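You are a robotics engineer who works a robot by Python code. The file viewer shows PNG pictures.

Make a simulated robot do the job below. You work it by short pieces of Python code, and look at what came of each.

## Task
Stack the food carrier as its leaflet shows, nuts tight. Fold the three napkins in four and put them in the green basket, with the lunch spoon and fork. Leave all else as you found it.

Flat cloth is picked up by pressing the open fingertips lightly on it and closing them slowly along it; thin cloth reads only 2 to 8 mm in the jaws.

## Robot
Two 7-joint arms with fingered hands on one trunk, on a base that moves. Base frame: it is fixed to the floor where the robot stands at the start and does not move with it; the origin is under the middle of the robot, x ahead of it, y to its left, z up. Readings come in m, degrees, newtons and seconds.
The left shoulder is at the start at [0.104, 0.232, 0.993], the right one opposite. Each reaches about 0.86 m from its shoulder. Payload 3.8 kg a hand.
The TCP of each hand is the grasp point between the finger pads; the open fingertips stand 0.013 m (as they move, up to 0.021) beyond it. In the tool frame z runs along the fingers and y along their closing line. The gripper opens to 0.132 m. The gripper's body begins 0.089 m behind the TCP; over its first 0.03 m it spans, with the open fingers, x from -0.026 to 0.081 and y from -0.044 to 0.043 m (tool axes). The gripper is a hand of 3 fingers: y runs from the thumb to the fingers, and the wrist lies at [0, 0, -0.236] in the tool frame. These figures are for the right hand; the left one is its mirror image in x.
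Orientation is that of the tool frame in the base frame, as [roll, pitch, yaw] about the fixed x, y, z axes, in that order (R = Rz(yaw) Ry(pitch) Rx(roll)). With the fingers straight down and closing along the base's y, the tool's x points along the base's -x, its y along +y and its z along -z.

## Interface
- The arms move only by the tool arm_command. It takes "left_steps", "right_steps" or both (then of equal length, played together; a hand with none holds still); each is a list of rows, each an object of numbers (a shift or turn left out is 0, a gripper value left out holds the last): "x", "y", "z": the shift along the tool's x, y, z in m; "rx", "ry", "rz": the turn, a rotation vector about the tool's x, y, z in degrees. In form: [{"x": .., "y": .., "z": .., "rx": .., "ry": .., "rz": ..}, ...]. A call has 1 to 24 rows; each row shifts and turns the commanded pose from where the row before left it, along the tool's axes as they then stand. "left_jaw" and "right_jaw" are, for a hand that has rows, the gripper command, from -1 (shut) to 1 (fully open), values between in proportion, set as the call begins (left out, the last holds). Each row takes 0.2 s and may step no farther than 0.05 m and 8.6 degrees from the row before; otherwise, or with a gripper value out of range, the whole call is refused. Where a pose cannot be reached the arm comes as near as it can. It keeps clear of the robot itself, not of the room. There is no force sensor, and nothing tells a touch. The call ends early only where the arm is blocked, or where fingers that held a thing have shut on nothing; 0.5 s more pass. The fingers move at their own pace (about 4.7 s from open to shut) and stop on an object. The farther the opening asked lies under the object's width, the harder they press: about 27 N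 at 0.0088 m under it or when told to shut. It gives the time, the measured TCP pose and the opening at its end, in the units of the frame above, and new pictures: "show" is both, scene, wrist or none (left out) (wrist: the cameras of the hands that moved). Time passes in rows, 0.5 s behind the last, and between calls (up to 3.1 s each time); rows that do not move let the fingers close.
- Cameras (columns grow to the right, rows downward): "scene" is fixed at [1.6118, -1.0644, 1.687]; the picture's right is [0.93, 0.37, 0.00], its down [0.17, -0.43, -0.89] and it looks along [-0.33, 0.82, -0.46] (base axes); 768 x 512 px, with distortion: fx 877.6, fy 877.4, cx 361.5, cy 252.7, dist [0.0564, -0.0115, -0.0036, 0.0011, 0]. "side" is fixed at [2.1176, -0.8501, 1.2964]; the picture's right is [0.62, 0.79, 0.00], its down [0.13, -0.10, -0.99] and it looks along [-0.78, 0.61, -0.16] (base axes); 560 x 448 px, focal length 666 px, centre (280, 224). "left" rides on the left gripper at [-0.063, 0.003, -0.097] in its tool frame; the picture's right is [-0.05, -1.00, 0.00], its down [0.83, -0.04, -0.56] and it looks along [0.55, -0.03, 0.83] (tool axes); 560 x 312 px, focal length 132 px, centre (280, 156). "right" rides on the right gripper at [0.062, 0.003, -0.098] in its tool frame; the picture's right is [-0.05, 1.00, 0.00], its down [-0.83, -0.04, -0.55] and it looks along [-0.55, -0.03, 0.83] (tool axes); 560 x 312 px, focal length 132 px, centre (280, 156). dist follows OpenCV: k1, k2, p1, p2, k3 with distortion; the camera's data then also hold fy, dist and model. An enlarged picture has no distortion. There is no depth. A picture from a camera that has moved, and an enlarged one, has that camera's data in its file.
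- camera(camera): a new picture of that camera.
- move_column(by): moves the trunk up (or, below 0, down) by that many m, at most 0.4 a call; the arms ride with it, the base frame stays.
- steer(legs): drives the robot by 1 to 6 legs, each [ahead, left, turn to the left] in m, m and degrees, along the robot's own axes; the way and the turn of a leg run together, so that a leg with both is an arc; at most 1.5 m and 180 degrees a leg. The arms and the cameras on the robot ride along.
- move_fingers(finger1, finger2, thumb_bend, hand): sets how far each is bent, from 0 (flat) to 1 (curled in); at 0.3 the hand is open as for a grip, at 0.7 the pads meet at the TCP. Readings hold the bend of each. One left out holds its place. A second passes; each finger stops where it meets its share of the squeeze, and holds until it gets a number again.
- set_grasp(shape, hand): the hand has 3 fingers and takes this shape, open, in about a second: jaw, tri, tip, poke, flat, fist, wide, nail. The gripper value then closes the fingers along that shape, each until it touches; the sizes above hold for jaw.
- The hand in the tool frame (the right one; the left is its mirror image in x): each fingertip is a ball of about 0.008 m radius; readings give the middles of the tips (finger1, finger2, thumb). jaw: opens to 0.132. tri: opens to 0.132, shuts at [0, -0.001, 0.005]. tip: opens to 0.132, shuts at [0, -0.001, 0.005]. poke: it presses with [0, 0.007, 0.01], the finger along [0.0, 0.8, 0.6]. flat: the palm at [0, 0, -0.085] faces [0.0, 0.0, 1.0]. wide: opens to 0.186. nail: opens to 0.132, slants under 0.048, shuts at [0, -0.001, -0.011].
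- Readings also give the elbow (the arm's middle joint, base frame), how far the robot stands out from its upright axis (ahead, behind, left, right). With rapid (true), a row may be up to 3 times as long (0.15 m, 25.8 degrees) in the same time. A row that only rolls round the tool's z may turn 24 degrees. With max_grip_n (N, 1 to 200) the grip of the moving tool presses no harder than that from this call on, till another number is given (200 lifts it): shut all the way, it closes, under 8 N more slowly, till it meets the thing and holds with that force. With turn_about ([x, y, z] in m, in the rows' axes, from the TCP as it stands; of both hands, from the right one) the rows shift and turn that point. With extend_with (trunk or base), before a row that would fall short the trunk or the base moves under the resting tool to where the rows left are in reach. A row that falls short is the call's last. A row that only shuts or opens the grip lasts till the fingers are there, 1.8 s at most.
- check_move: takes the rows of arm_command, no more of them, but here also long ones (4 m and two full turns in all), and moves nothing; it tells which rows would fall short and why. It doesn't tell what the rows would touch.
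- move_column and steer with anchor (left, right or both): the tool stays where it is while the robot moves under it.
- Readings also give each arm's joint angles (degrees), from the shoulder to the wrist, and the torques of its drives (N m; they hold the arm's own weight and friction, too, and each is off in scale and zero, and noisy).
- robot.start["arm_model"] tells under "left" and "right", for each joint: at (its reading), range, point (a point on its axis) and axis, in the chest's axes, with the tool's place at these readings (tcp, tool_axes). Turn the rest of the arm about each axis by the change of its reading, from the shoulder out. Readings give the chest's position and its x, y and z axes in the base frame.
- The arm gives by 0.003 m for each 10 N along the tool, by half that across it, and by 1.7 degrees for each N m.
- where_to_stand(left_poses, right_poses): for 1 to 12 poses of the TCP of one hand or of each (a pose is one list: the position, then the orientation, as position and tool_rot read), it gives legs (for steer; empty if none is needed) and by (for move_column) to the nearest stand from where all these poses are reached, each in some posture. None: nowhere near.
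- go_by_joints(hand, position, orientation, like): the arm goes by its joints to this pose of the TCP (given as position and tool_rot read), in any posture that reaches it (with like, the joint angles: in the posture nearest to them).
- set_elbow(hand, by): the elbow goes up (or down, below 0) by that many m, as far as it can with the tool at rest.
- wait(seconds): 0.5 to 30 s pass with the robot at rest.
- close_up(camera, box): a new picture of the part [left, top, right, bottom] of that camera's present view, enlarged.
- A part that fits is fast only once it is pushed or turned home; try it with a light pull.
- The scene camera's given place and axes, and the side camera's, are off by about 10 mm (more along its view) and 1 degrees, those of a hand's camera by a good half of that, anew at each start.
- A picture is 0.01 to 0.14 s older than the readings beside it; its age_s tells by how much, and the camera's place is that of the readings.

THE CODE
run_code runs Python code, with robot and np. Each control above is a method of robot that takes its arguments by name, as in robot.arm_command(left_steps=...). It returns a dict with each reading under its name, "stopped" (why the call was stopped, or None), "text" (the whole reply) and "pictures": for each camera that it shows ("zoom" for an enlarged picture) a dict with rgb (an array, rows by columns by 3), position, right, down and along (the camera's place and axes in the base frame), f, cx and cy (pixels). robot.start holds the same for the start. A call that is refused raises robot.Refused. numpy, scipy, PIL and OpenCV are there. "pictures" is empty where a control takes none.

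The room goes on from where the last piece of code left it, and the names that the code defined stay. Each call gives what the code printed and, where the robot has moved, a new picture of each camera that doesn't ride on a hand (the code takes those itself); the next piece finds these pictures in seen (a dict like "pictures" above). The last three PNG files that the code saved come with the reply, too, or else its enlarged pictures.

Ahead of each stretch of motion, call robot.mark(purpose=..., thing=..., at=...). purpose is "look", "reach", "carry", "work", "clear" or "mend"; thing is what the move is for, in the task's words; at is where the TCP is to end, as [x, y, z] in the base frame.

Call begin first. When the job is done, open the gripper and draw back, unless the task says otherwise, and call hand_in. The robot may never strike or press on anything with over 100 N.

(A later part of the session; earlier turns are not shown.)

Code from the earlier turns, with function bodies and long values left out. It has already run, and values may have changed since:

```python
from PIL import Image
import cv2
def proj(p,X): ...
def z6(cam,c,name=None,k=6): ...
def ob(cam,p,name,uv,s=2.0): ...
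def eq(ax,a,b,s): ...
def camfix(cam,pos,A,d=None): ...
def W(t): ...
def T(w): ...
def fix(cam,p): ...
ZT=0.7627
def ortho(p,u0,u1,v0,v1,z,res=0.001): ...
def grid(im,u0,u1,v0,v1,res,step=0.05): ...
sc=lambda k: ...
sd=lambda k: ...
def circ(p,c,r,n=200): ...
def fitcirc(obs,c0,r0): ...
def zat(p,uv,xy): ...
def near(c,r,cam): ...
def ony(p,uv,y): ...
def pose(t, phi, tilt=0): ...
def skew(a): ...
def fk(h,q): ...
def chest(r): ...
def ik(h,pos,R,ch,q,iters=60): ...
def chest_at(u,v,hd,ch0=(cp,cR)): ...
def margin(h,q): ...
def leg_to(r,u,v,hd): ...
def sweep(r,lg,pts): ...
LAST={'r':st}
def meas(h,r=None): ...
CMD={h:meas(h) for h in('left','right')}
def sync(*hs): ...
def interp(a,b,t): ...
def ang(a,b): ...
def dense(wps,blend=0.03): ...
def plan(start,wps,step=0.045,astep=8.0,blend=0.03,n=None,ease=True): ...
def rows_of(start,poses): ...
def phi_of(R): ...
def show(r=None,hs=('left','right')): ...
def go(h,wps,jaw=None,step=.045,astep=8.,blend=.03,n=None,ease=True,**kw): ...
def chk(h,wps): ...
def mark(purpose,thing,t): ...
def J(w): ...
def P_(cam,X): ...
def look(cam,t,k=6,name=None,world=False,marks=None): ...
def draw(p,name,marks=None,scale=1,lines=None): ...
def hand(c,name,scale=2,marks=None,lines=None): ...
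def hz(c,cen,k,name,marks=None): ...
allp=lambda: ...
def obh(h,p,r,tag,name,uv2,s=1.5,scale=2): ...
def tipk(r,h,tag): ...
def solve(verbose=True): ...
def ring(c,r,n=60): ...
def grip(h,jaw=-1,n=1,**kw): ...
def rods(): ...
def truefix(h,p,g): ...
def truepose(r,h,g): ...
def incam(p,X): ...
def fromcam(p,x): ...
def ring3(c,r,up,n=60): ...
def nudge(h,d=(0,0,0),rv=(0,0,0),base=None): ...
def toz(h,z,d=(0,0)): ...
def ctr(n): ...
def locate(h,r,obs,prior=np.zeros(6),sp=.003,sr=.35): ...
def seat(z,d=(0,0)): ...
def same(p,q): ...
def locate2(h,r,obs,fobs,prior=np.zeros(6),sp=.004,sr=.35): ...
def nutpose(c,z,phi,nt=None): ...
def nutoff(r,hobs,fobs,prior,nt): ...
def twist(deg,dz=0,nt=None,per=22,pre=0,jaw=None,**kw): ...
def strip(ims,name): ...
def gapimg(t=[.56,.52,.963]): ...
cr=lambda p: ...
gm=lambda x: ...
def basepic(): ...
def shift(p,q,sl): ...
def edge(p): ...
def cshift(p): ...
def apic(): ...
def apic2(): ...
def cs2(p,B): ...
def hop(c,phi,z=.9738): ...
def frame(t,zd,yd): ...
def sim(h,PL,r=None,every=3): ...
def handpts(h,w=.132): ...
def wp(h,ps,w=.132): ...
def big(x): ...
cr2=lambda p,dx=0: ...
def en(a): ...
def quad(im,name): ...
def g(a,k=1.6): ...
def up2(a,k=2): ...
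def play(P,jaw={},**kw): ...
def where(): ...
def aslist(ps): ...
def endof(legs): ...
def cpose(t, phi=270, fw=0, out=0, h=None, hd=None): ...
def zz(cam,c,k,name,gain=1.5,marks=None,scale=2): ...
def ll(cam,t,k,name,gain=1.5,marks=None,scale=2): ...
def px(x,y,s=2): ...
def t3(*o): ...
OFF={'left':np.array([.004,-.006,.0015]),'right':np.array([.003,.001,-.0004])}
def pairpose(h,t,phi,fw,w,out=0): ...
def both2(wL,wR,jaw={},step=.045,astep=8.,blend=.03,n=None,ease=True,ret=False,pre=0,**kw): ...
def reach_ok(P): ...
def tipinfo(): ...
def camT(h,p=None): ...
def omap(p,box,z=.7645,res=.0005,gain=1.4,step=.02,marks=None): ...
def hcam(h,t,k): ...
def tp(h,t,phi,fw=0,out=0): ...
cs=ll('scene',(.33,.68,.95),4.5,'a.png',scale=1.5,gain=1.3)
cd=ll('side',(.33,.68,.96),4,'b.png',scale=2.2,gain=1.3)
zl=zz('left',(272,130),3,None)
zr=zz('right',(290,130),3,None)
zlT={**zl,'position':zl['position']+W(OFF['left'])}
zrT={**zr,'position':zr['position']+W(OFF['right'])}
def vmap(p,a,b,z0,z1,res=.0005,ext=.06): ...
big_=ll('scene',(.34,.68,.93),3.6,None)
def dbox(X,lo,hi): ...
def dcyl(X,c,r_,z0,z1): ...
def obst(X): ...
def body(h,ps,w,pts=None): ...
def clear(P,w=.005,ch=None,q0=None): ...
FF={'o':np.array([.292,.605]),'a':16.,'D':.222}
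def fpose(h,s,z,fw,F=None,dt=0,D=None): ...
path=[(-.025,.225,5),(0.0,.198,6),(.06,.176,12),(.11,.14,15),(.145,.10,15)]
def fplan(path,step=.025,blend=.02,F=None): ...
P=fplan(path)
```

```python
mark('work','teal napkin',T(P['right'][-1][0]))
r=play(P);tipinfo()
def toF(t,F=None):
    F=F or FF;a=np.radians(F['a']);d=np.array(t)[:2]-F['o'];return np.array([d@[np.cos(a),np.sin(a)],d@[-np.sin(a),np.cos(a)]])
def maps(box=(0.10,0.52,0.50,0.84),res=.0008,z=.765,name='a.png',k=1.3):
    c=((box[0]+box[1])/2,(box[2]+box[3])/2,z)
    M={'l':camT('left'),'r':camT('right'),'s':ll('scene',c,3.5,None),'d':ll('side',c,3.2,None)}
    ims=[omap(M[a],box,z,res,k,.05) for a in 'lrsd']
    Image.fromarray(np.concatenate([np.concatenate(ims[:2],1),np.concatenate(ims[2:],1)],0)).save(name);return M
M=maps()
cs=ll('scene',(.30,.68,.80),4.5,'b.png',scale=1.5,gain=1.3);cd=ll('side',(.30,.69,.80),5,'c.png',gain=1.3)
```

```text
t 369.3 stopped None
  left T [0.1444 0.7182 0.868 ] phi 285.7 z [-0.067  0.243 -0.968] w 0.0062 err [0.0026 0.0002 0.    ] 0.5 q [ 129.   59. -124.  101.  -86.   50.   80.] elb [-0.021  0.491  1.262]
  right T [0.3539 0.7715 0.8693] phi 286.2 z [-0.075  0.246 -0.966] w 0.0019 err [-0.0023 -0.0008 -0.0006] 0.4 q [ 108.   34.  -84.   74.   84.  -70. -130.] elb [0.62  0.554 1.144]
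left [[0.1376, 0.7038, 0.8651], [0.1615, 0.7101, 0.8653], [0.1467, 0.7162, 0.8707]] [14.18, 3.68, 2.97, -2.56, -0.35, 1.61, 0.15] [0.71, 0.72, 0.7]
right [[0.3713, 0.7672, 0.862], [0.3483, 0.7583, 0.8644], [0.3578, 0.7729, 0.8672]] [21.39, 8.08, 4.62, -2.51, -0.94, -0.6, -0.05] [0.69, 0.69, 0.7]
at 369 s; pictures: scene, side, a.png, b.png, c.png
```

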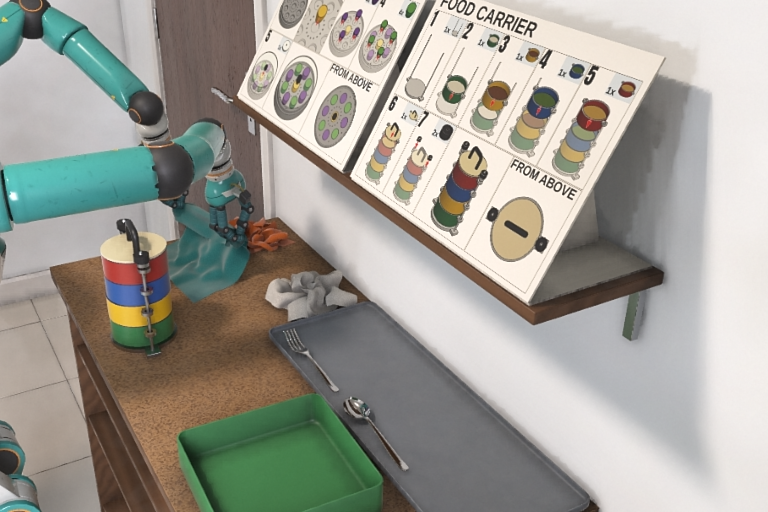

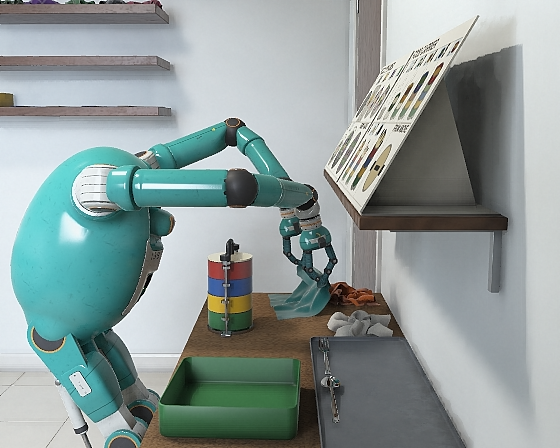

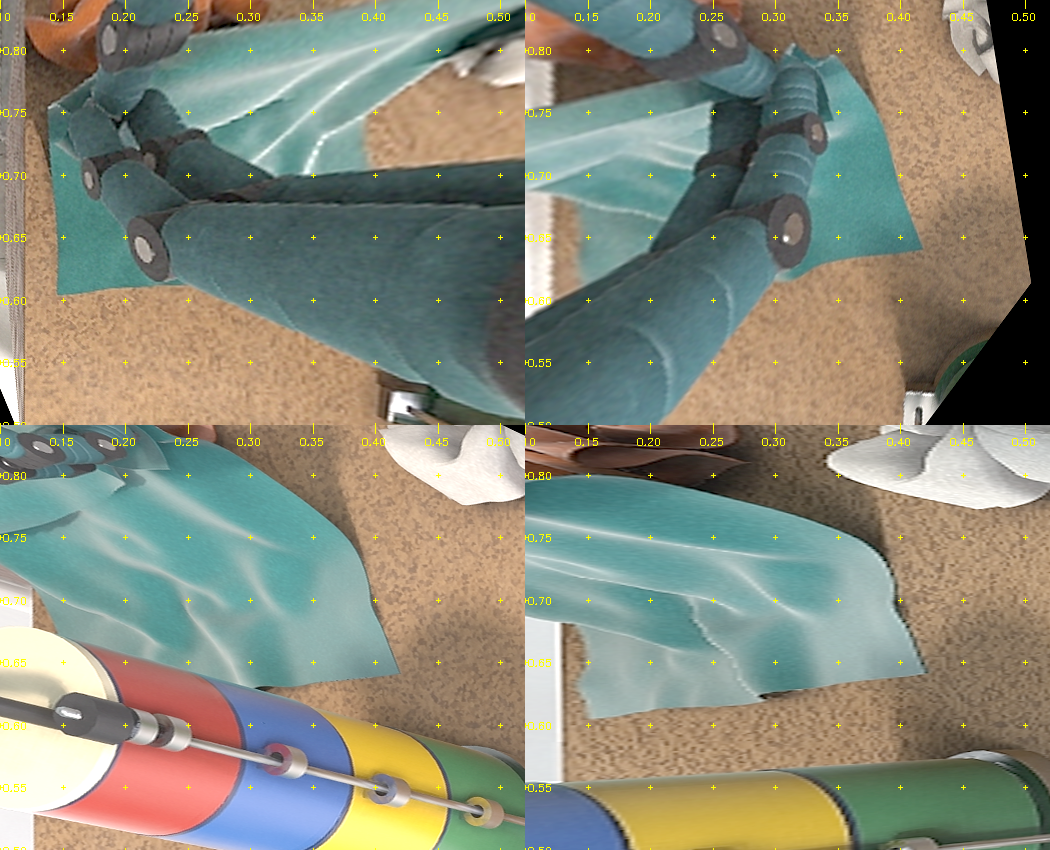

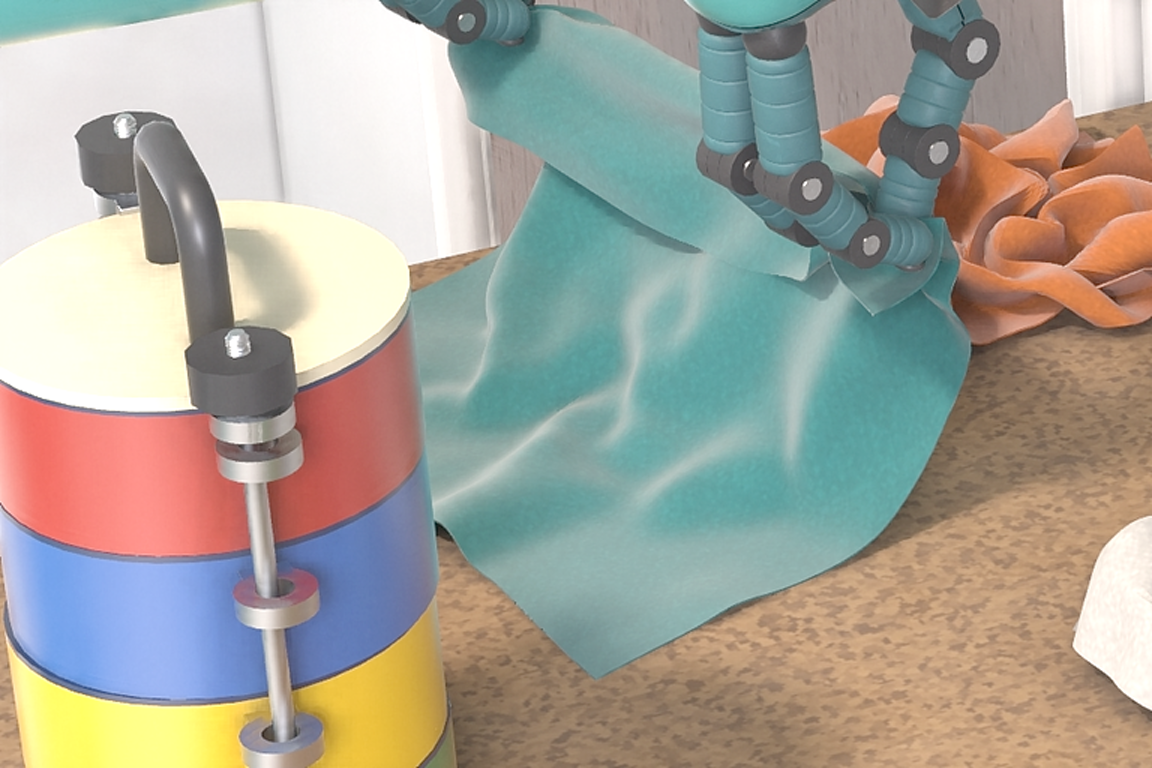

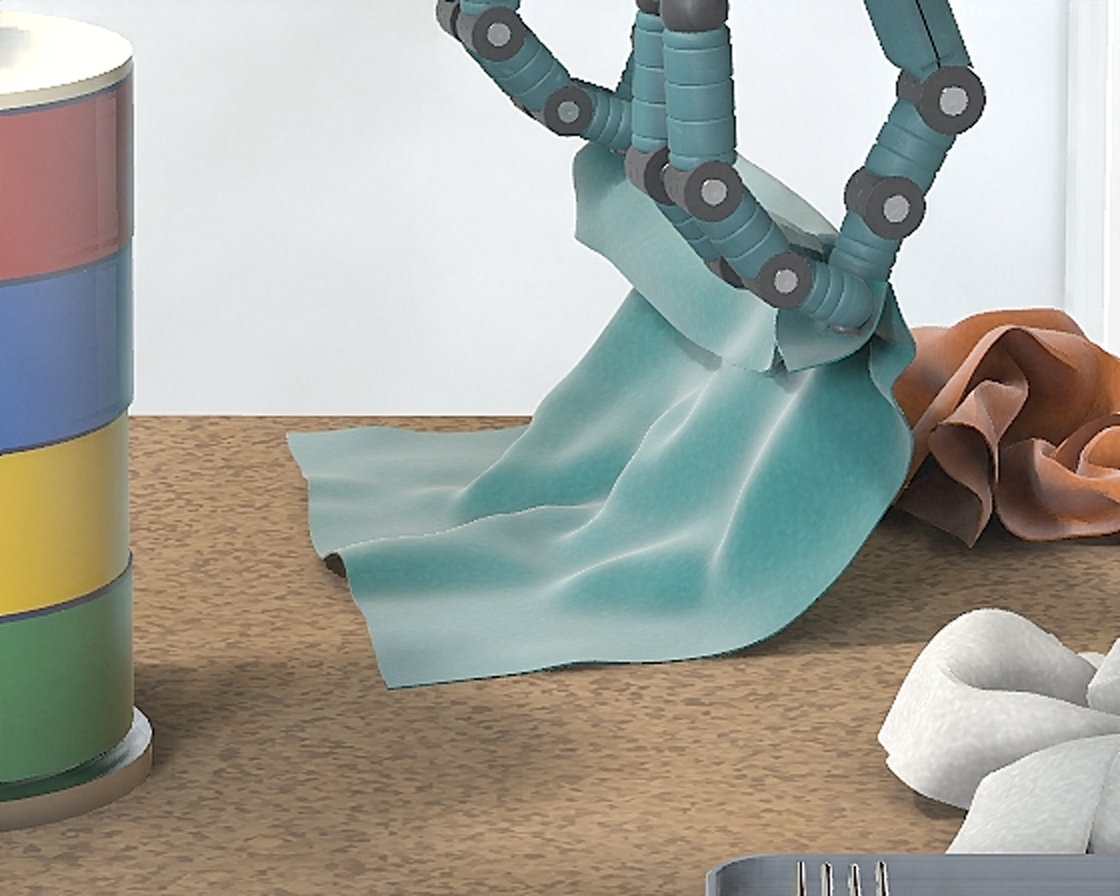

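```python
FF={'o':np.array([.282,.623]),'a':9.,'D':.213}
path=[(.112,.09,10),(.075,.07,0),(.045,.05,-8),(.056,.018,-8)]
P=fplan(path,step=.02,blend=.015);print(len(P['left']));clear(P)
if reach_ok(P):
    mark('work','teal napkin',T(P['right'][-1][0]))
    r=play(P);tipinfo()
    M=maps()
    cs=ll('scene',(.30,.68,.78),4.5,'b.png',scale=1.5,gain=1.3);cd=ll('side',(.30,.69,.79),6,'c.png',gain=1.3)
```

```text
8
left {} ik 0.0001 q [115, 52, -123, 87, -84, 50, 53] [128, 59, -118, 100, -64, 59, 75]
right {'carrier': (0.055, 7, 30), 'shelf': (0.046, 0, 24)} ik 0.0002 q [101, 28, -85, 65, 84, -82, -131] [108, 34, -84, 75, 97, -72, -124]
hands 0.137
t 371.5 stopped None
  left T [0.164  0.6683 0.7853] phi 279.1 z [ 0.025 -0.137 -0.99 ] w 0.0035 err [ 0.0001 -0.0003 -0.0008] 0.2 q [ 115.   52. -118.   87.  -64.   57.   53.] elb [-0.005  0.52   1.193]
  right T [0.3748 0.6952 0.7879] phi 279.0 z [ 0.022 -0.136 -0.991] w 0.0019 err [-0.0005  0.0002 -0.0001] 0.1 q [ 102.   28.  -86.   64.   97.  -80. -132.] elb [0.6   0.552 1.098]
left [[0.1565, 0.654, 0.7847], [0.181, 0.6575, 0.7851], [0.1678, 0.666, 0.7853]] [16.47, 4.73, 4.79, -1.59, -0.19, 0.58, 0.16] [0.71, 0.71, 0.72]
right [[0.3917, 0.6871, 0.7847], [0.3677, 0.6823, 0.7877], [0.3789, 0.6958, 0.7859]] [21.41, 4.89, 5.29, -1.51, -0.25, -0.17, -0.1] [0.69, 0.69, 0.7]
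at 371 s; pictures: scene, side, a.png, b.png, c.png
```

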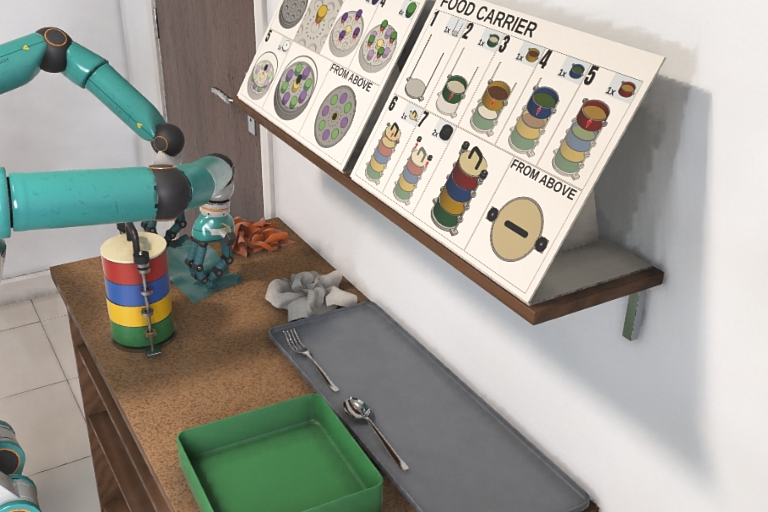

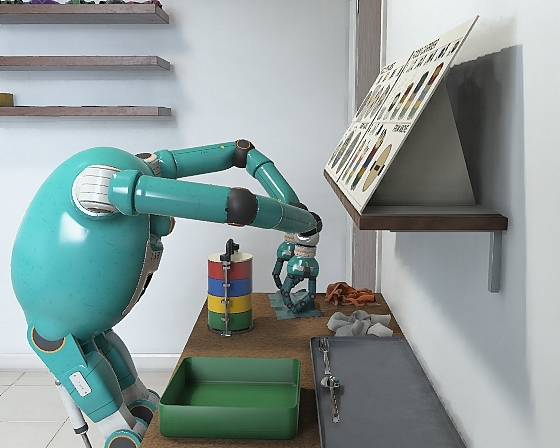

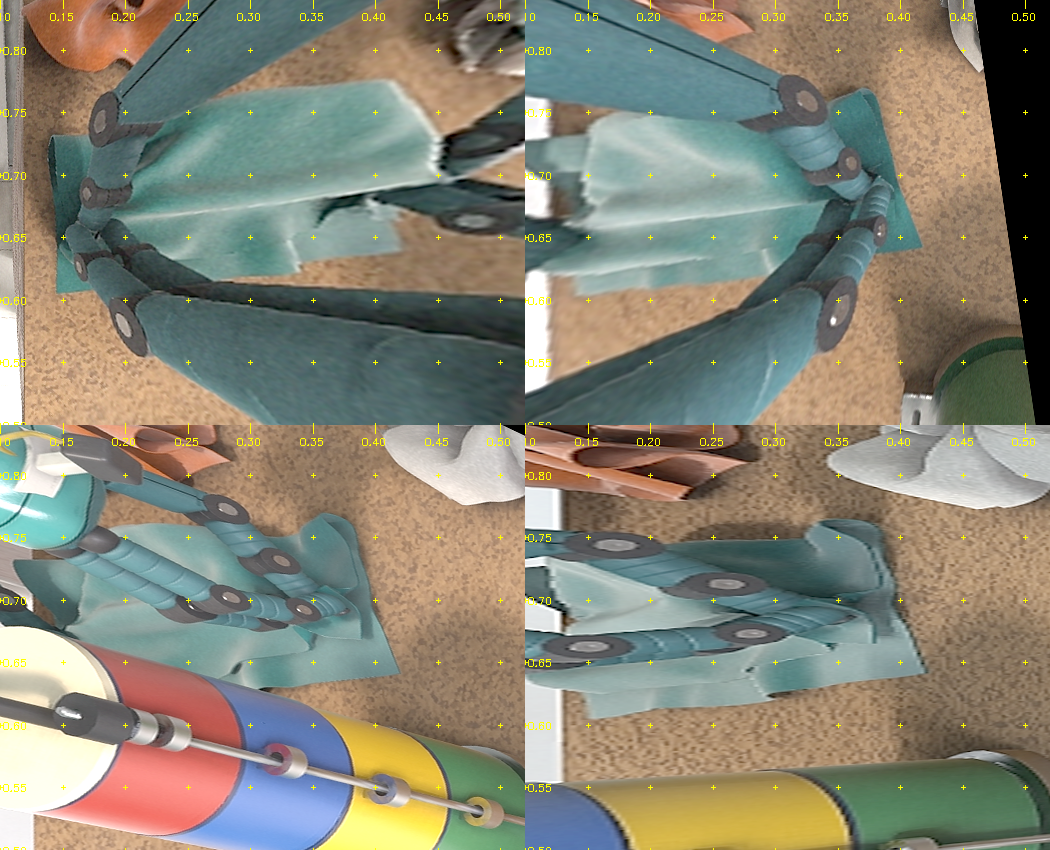

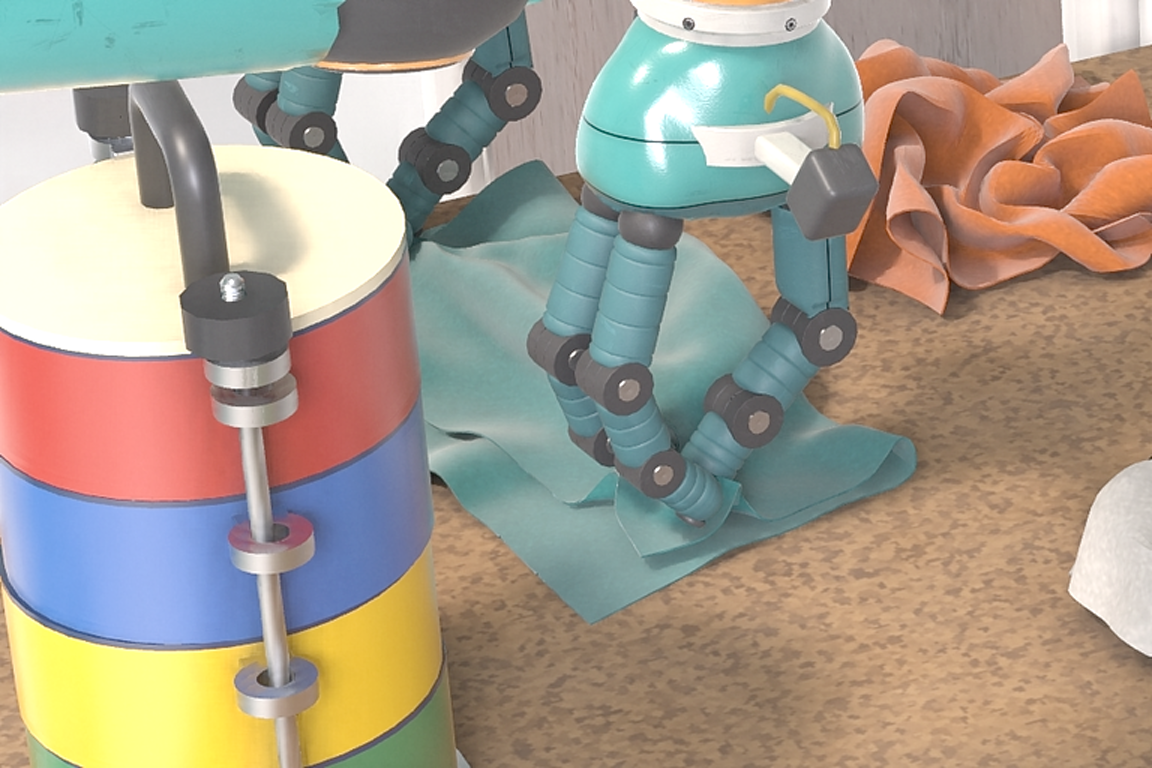

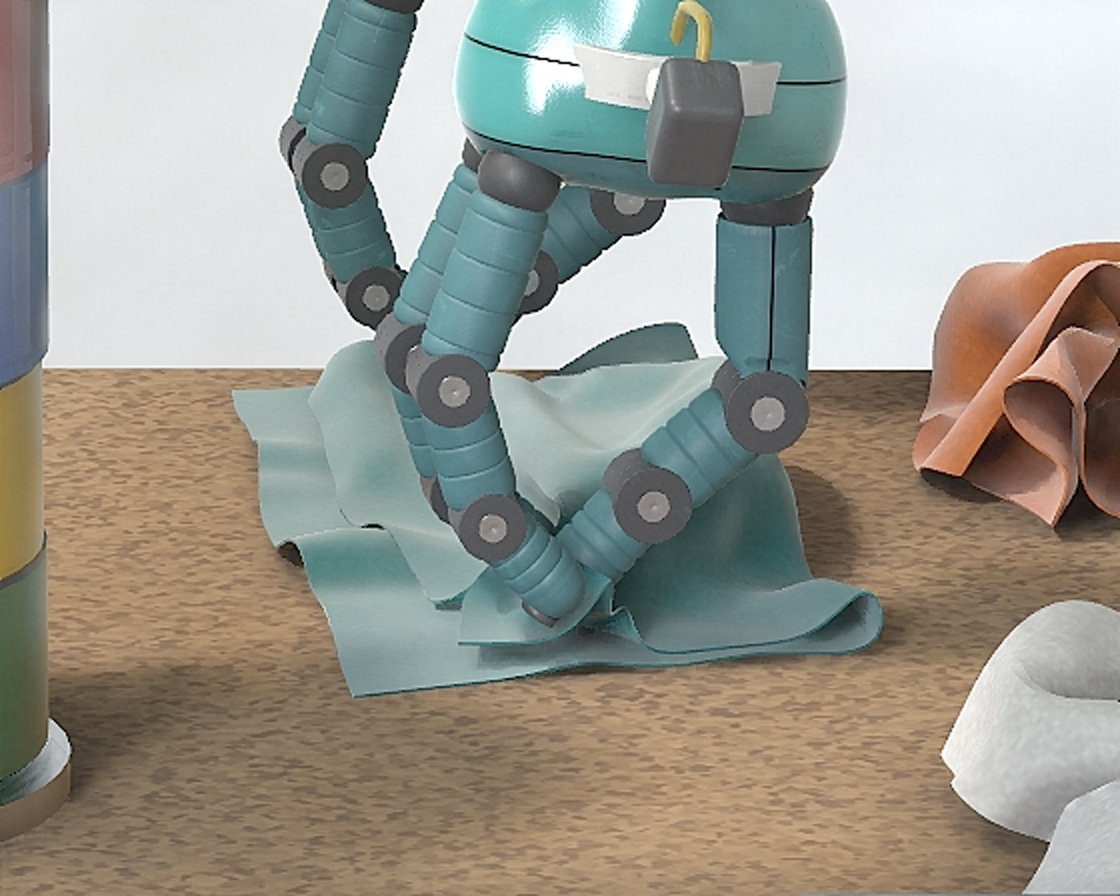

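```python
a1={h:fpose(h,.052,.012,3) for h in('left','right')};a2={h:fpose(h,.046,.012,3,D=.223) for h in('left','right')};a3={h:fpose(h,.04,.07,3,D=.223) for h in('left','right')}
r=both2([a1['left']],[a1['right']],n=2);tipinfo()
mark('clear','teal napkin',T(a3['right'][0]))
P={h:plan(a1[h],[a2[h]],n=5,ease=False)+plan(a2[h],[a3[h]],n=4) for h in a1}
r=play(P,{'left':J(.032),'right':J(.032)});tipinfo()
M=maps()
cs=ll('scene',(.30,.68,.78),4.5,'b.png',scale=1.5,gain=1.3);cd=ll('side',(.30,.69,.79),6,'c.png',gain=1.3)
```

```text
t 372.4 stopped None
  left T [0.1643 0.6631 0.7797] phi 279.1 z [-0.01   0.051 -0.999] w 0.0032 err [-0.0005 -0.0002 -0.0005] 0.1 q [ 120.   54. -125.  100.  -80.   45.   71.] elb [-0.007  0.514  1.217]
  right T [0.3757 0.6902 0.7814] phi 278.8 z [-0.008  0.053 -0.999] w 0.0019 err [-0.0004  0.0006 -0.0007] 0.2 q [ 101.   34.  -88.   81.   86.  -71. -118.] elb [0.633 0.551 1.106]
left [[0.1567, 0.6492, 0.778], [0.1811, 0.6527, 0.7781], [0.168, 0.661, 0.7804]] [15.12, 3.78, 4.15, -1.62, 0.1, 0.65, 0.07] [0.71, 0.71, 0.72]
right [[0.3925, 0.6829, 0.7761], [0.3685, 0.6776, 0.7789], [0.3797, 0.6912, 0.7793]] [21.01, 5.04, 5.74, -0.52, -0.13, -0.29, -0.12] [0.69, 0.69, 0.7]
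t 374.7 stopped None
  left T [0.1611 0.6501 0.8375] phi 279.1 z [-0.01   0.05  -0.999] w 0.0324 err [-0.0006 -0.0006 -0.0007] 0.2 q [ 127.   60. -124.  106.  -78.   51.   71.] elb [-0.028  0.492  1.252]
  right T [0.3828 0.6788 0.8397] phi 278.9 z [-0.008  0.052 -0.999] w 0.0313 err [-0.0001  0.0003 -0.0004] 0.1 q [ 106.   39.  -87.   88.   90.  -76. -116.] elb [0.652 0.55  1.142]
left [[0.1565, 0.6188, 0.8333], [0.1814, 0.6226, 0.8332], [0.161, 0.6695, 0.8362]] [15.27, 1.78, 5.68, -2.05, 0.13, 0.25, 0.04] [0.61, 0.6, 0.6]
right [[0.4014, 0.6581, 0.8323], [0.3781, 0.6546, 0.8335], [0.3824, 0.7051, 0.8365]] [20.7, 4.04, 6.39, -0.39, -0.14, 0.07, -0.01] [0.6, 0.6, 0.61]
at 375 s; pictures: scene, side, a.png, b.png, c.png
```

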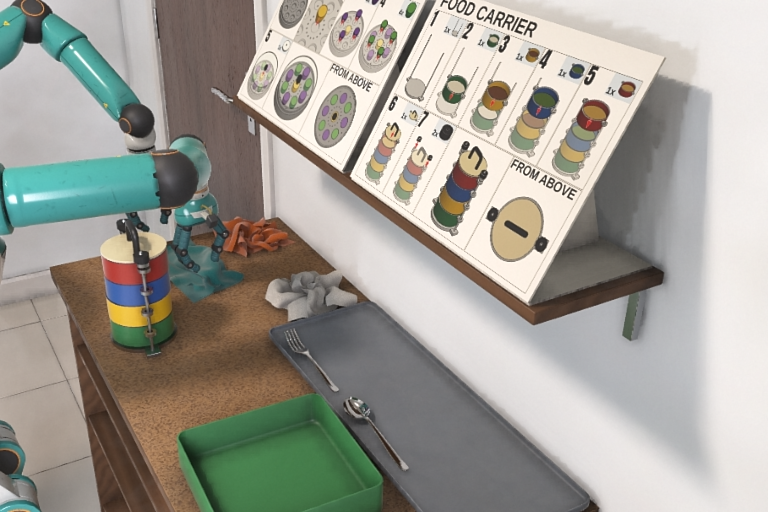

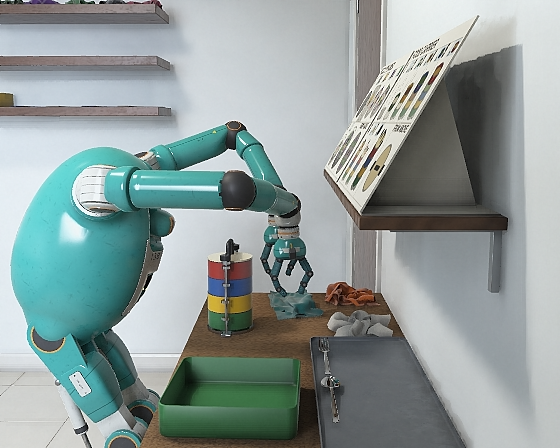

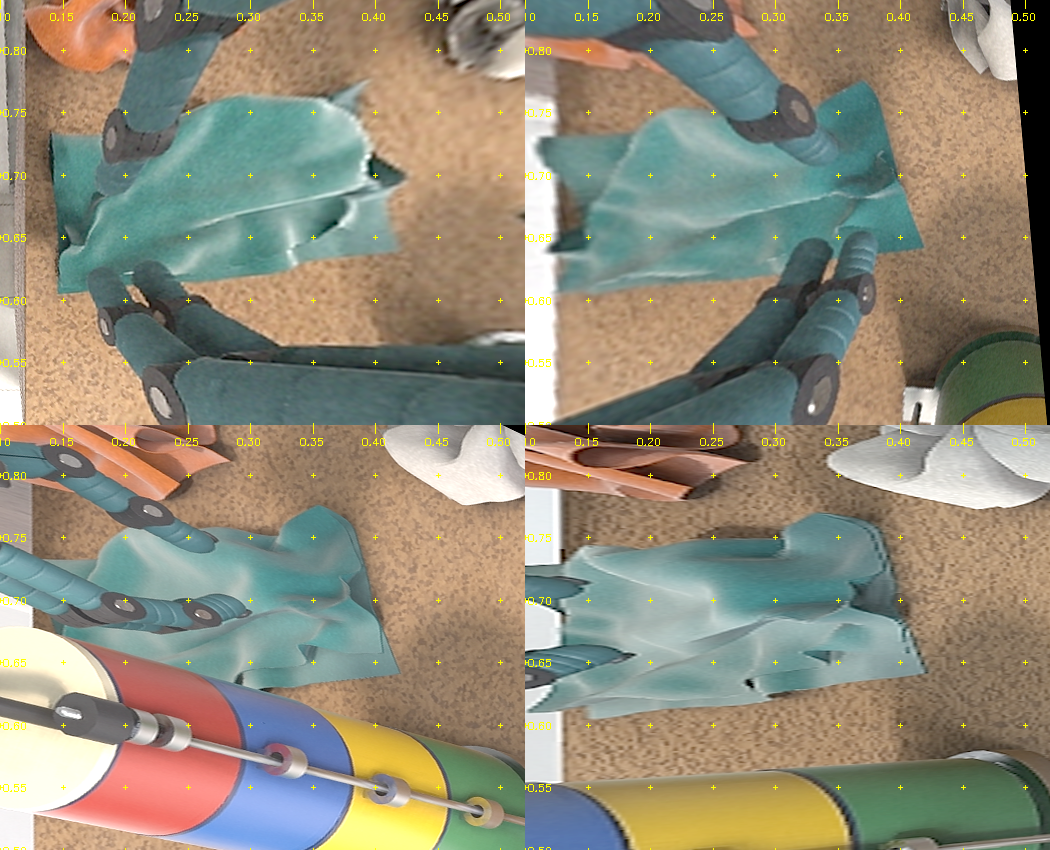

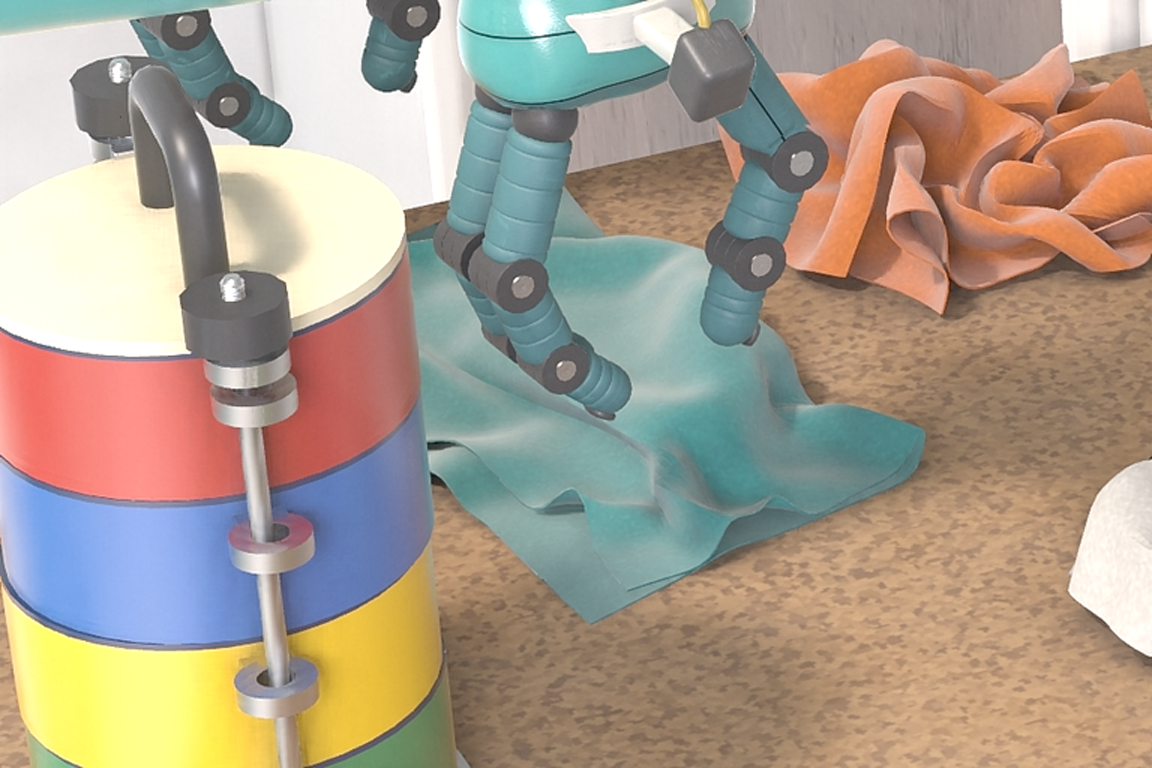

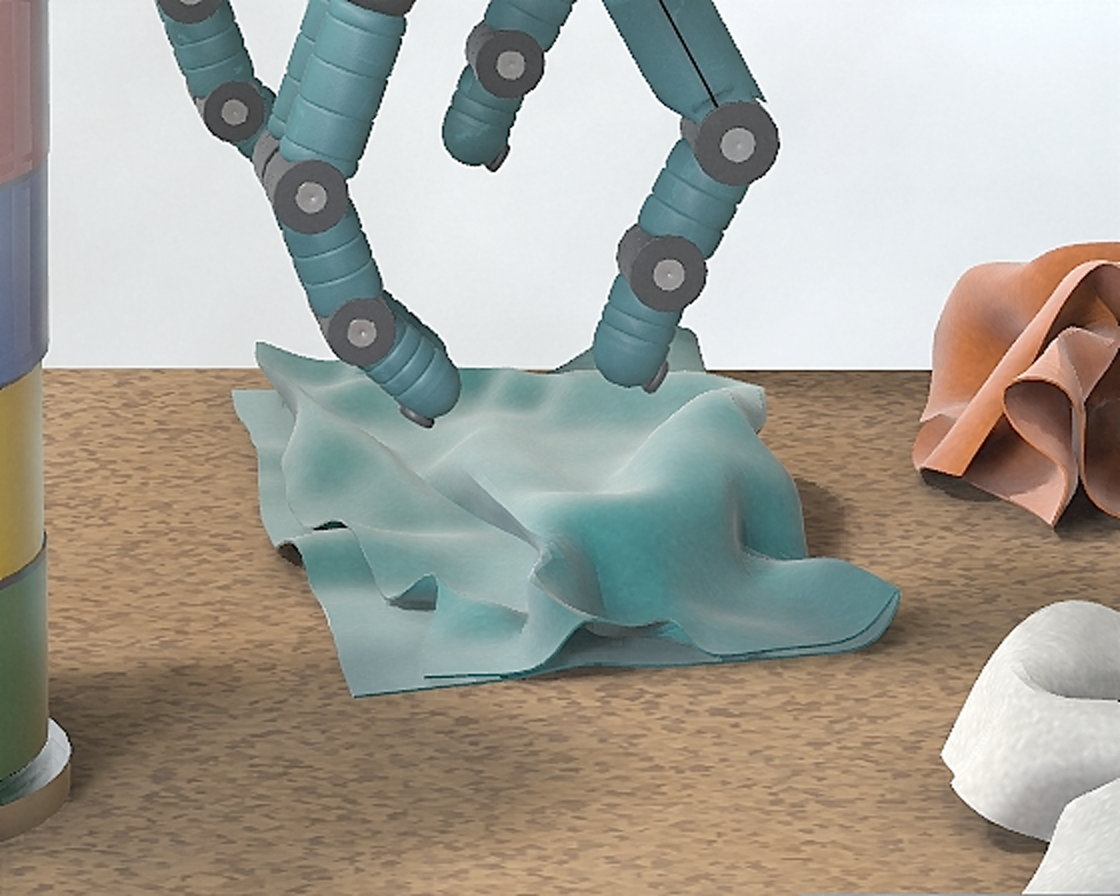

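```python
zl=zz('left',(285,165),2.2,'a.png',gain=1.3);zr=zz('right',(275,170),2.2,'b.png',gain=1.3)
im=[omap(camT('left',z6('left',(285,165),None,1.8)),(0.11,0.45,0.58,0.80),.768,.0004,1.3,.02),omap(camT('right',z6('right',(275,170),None,1.8)),(0.11,0.45,0.58,0.80),.768,.0004,1.3,.02)]
Image.fromarray(np.concatenate(im,0)).save('c.png')
```

```text
at 375 s; pictures: a.png, b.png, c.png
```

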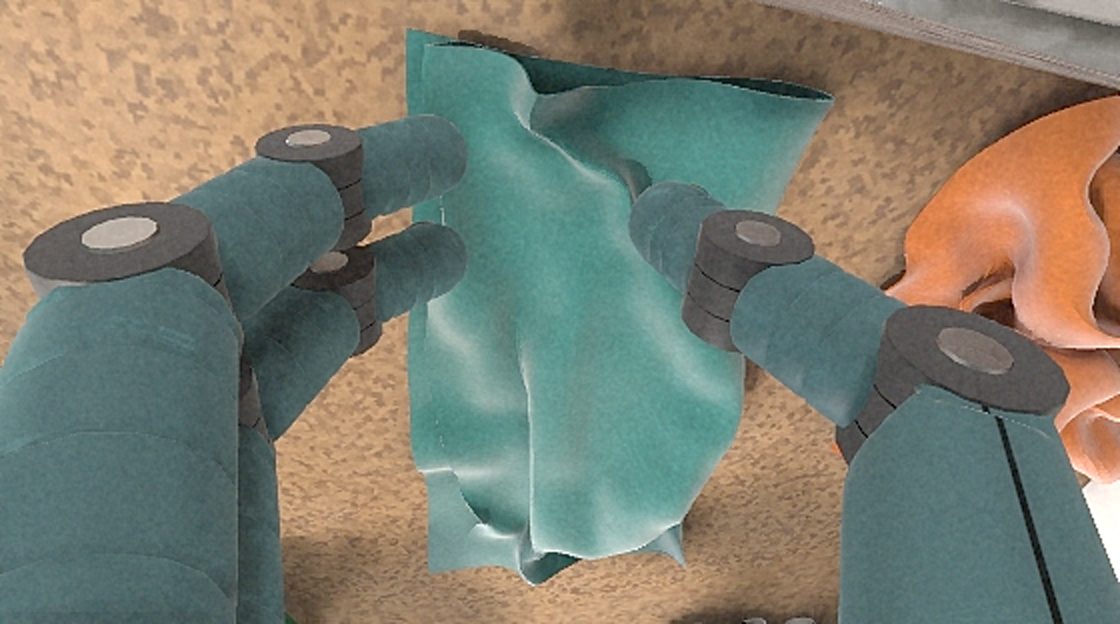

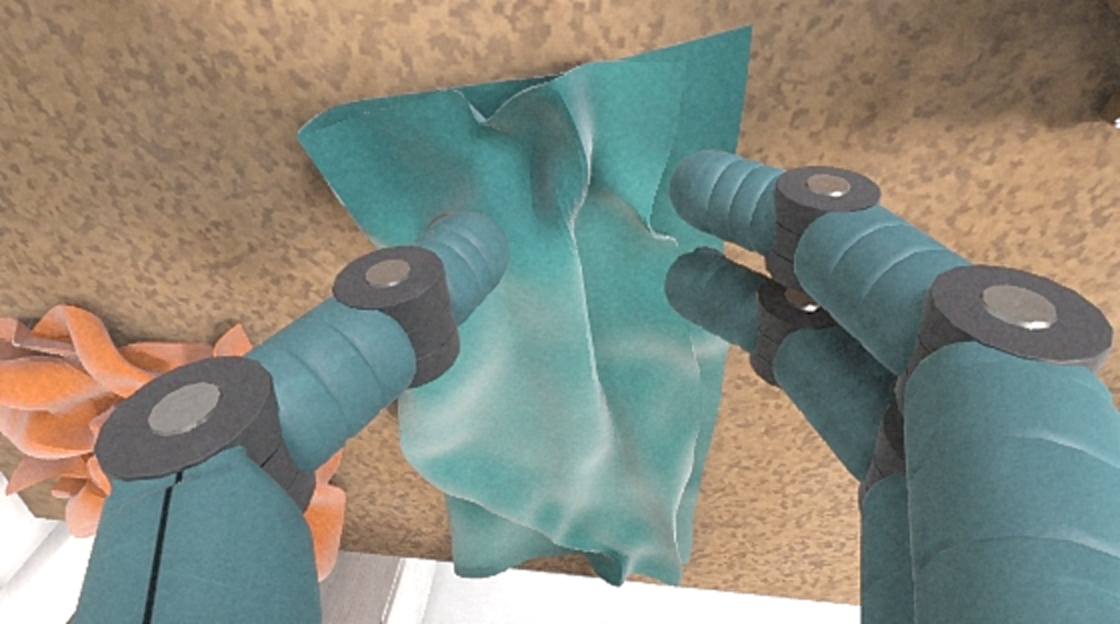

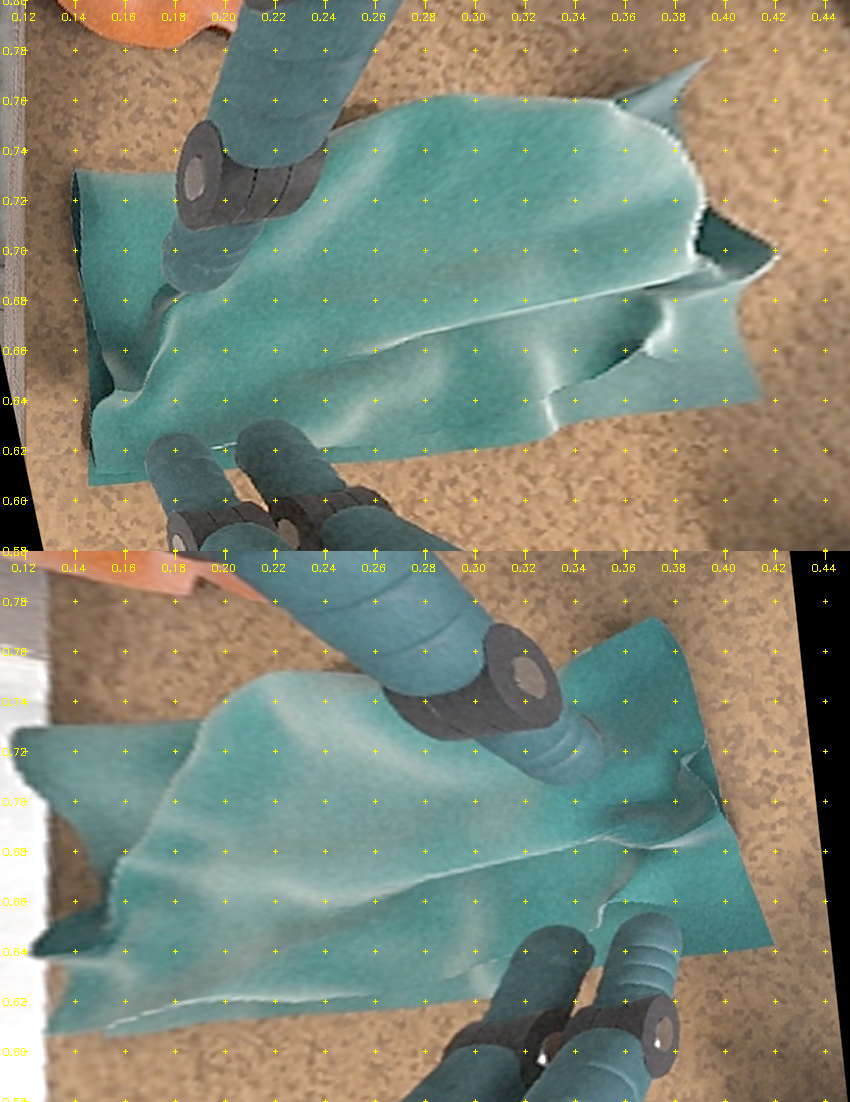

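```python
w=.06
gr=tp('right',(.273,.686,.7735+.005),189,-.7)
ab=nudge('right',(0,0,.04),base=gr)
wl_=tp('left',(.10,.70,.88),270,10)
n=12
P={'left':plan(CMD['left'],[wl_],n=6),'right':plan(CMD['right'],[ab],n=n)+plan(ab,[gr],n=4)}
P['left']+=[P['left'][-1]]*(len(P['right'])-6)
clear(P,.06)
if reach_ok(P):
    mark('reach','teal napkin',T(gr[0]))
    r=play(P,{'right':J(w),'left':J(.11)});tipinfo()
    zz('right',(280,140),2.2,'a.png',gain=1.3);cs=ll('scene',(.30,.68,.78),4.5,'b.png',scale=1.5,gain=1.3);cd=ll('side',(.30,.69,.79),6,'c.png',gain=1.3)
```

```text
left {} ik 0.0002 q [127, 61, -124, 101, -78, 51, 50] [128, 69, -123, 106, -78, 52, 69]
right {'carrier': (0.042, 15, 30)} ik 0.0002 q [105, 15, -88, 59, 90, -77, -112] [108, 38, -86, 87, 94, -74, -31]
hands 0.091
t 378.2 stopped None
  left T [0.0959 0.706  0.8775] phi 270.2 z [ 0.003  0.172 -0.985] w 0.1077 err [-0.0001  0.     -0.001 ] 0.3 q [ 128.   68. -123.  101.  -78.   51.   50.] elb [-0.066  0.462  1.259]
  right T [0.27   0.6855 0.7798] phi 189.3 z [-0.011  0.    -1.   ] w 0.0594 err [0.     0.0005 0.0009] 0.3 q [104.  14. -87.  58.  90. -75. -33.] elb [0.524 0.544 1.09 ]
left [[0.0876, 0.6409, 0.8627], [0.1121, 0.6393, 0.8633], [0.1, 0.763, 0.8856]] [14.77, 1.35, 5.73, -2.11, 0.02, 0.0, 0.11] [0.37, 0.37, 0.38]
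right [[0.2376, 0.6683, 0.7746], [0.2333, 0.6921, 0.7747], [0.3119, 0.693, 0.7746]] [19.67, 3.67, 4.9, 0.05, 0.0, 0.18, -0.05] [0.52, 0.52, 0.52]
at 378 s; pictures: scene, side, a.png, b.png, c.png
```

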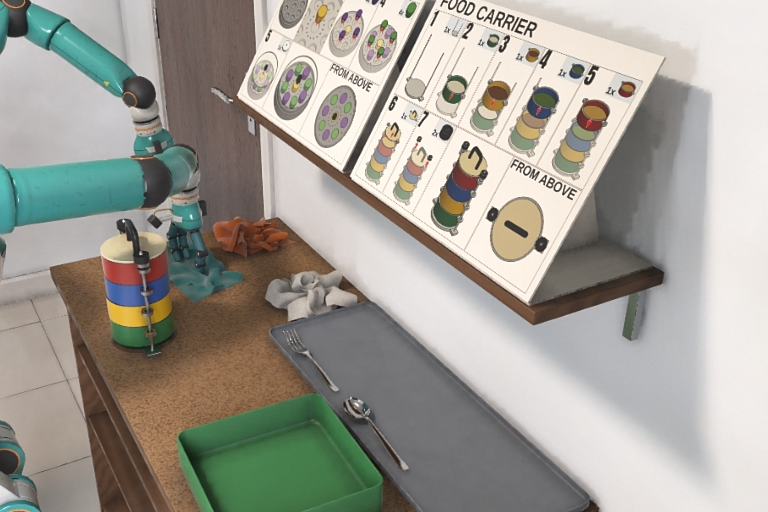

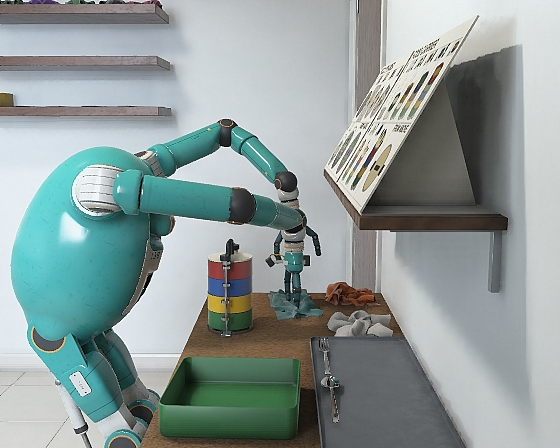

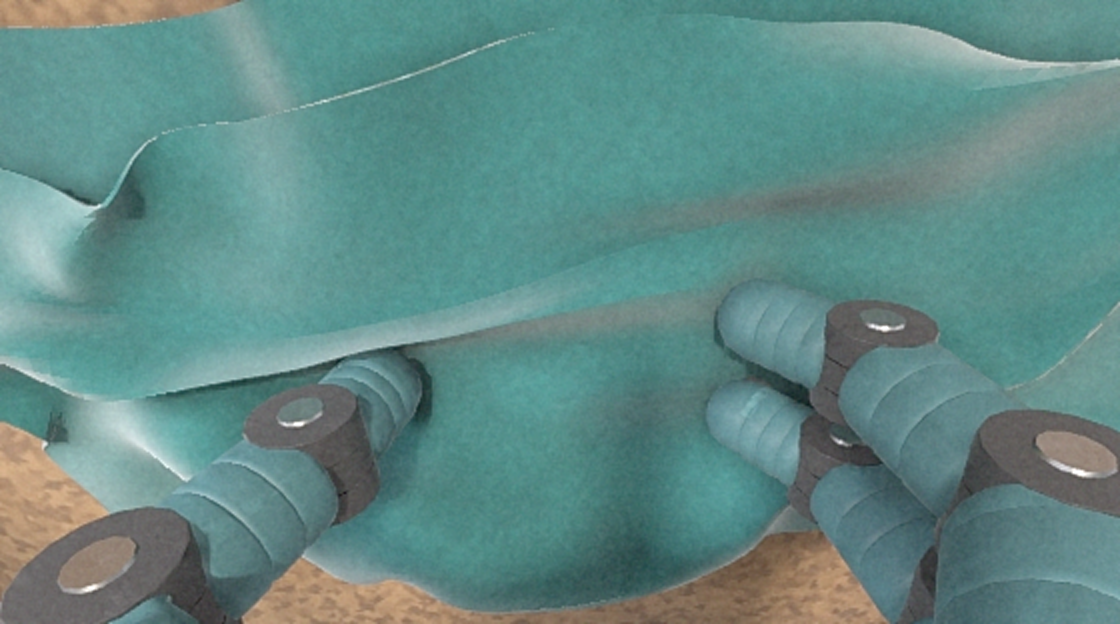

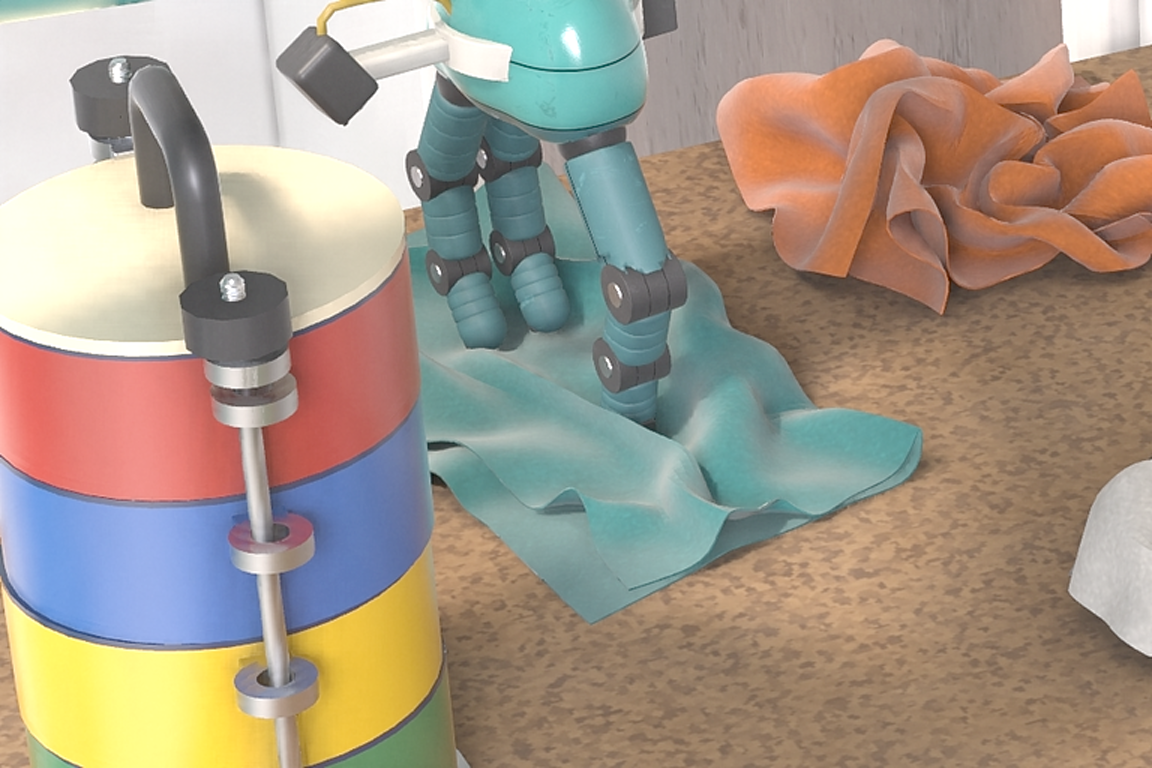

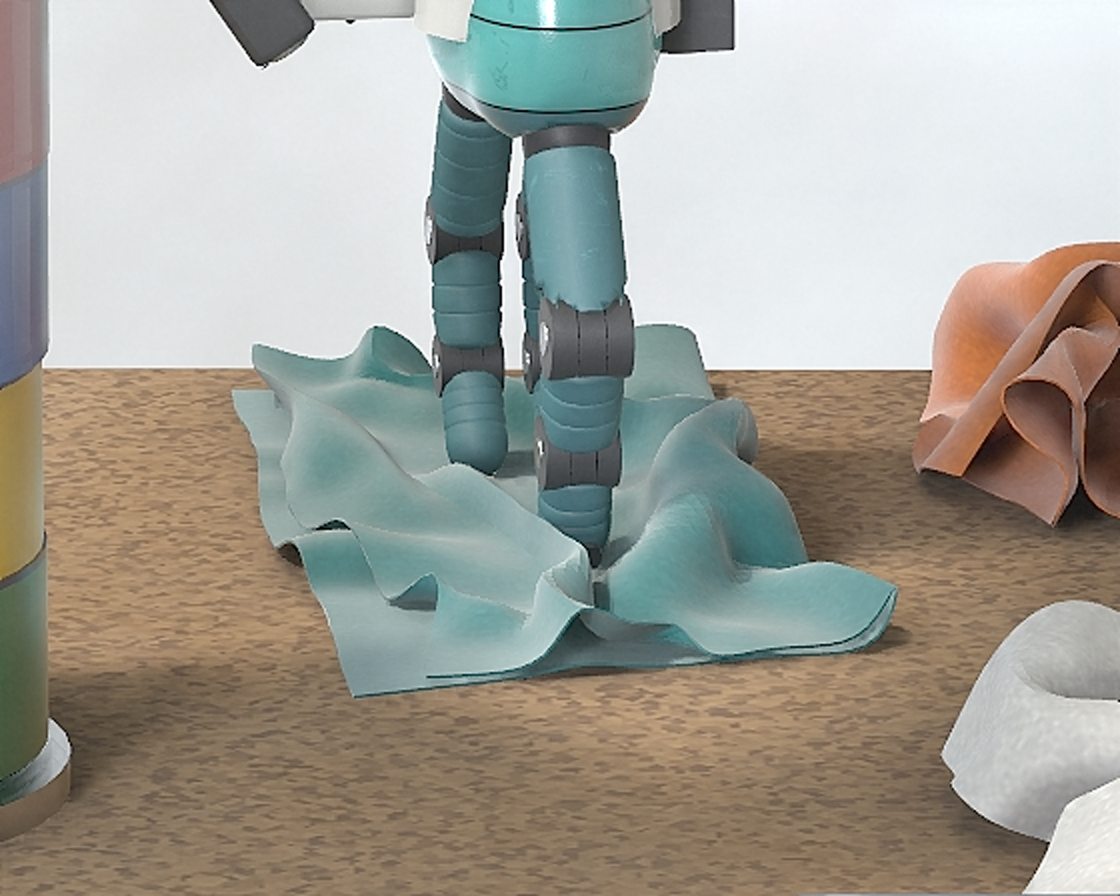

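```python
mark('work','teal napkin',T(CMD['right'][0]))
PL=[nudge('right',(0,0,-z)) for z in(.001,.0014,.0018,.0022,.0026)]
r=play({'right':PL},{'right':J(.022)});tipinfo()
zz('right',(280,140),1.5,'a.png',gain=1.3);cs=ll('scene',(.30,.68,.78),4.5,'b.png',scale=1.5,gain=1.3);cd=ll('side',(.30,.69,.79),6,'c.png',gain=1.3)
```

```text
t 379.6 stopped None
  right T [0.2698 0.6852 0.7781] phi 189.3 z [-0.011  0.    -1.   ] w 0.0151 err [-0.0002  0.0002  0.0018] 0.3 q [104.  14. -87.  58.  90. -75. -33.] elb [0.525 0.544 1.089]
left [[0.0875, 0.6408, 0.8625], [0.112, 0.6392, 0.8631], [0.0999, 0.7629, 0.8854]] [14.85, 1.08, 5.9, -2.29, 0.02, 0.01, 0.12] [0.37, 0.37, 0.38]
right [[0.2648, 0.6731, 0.7749], [0.2616, 0.6964, 0.7749], [0.2803, 0.6872, 0.7788]] [19.58, 3.99, 4.17, 0.16, 0.08, 0.0, -0.07] [0.7, 0.7, 0.67]
at 380 s; pictures: scene, side, a.png, b.png, c.png
```

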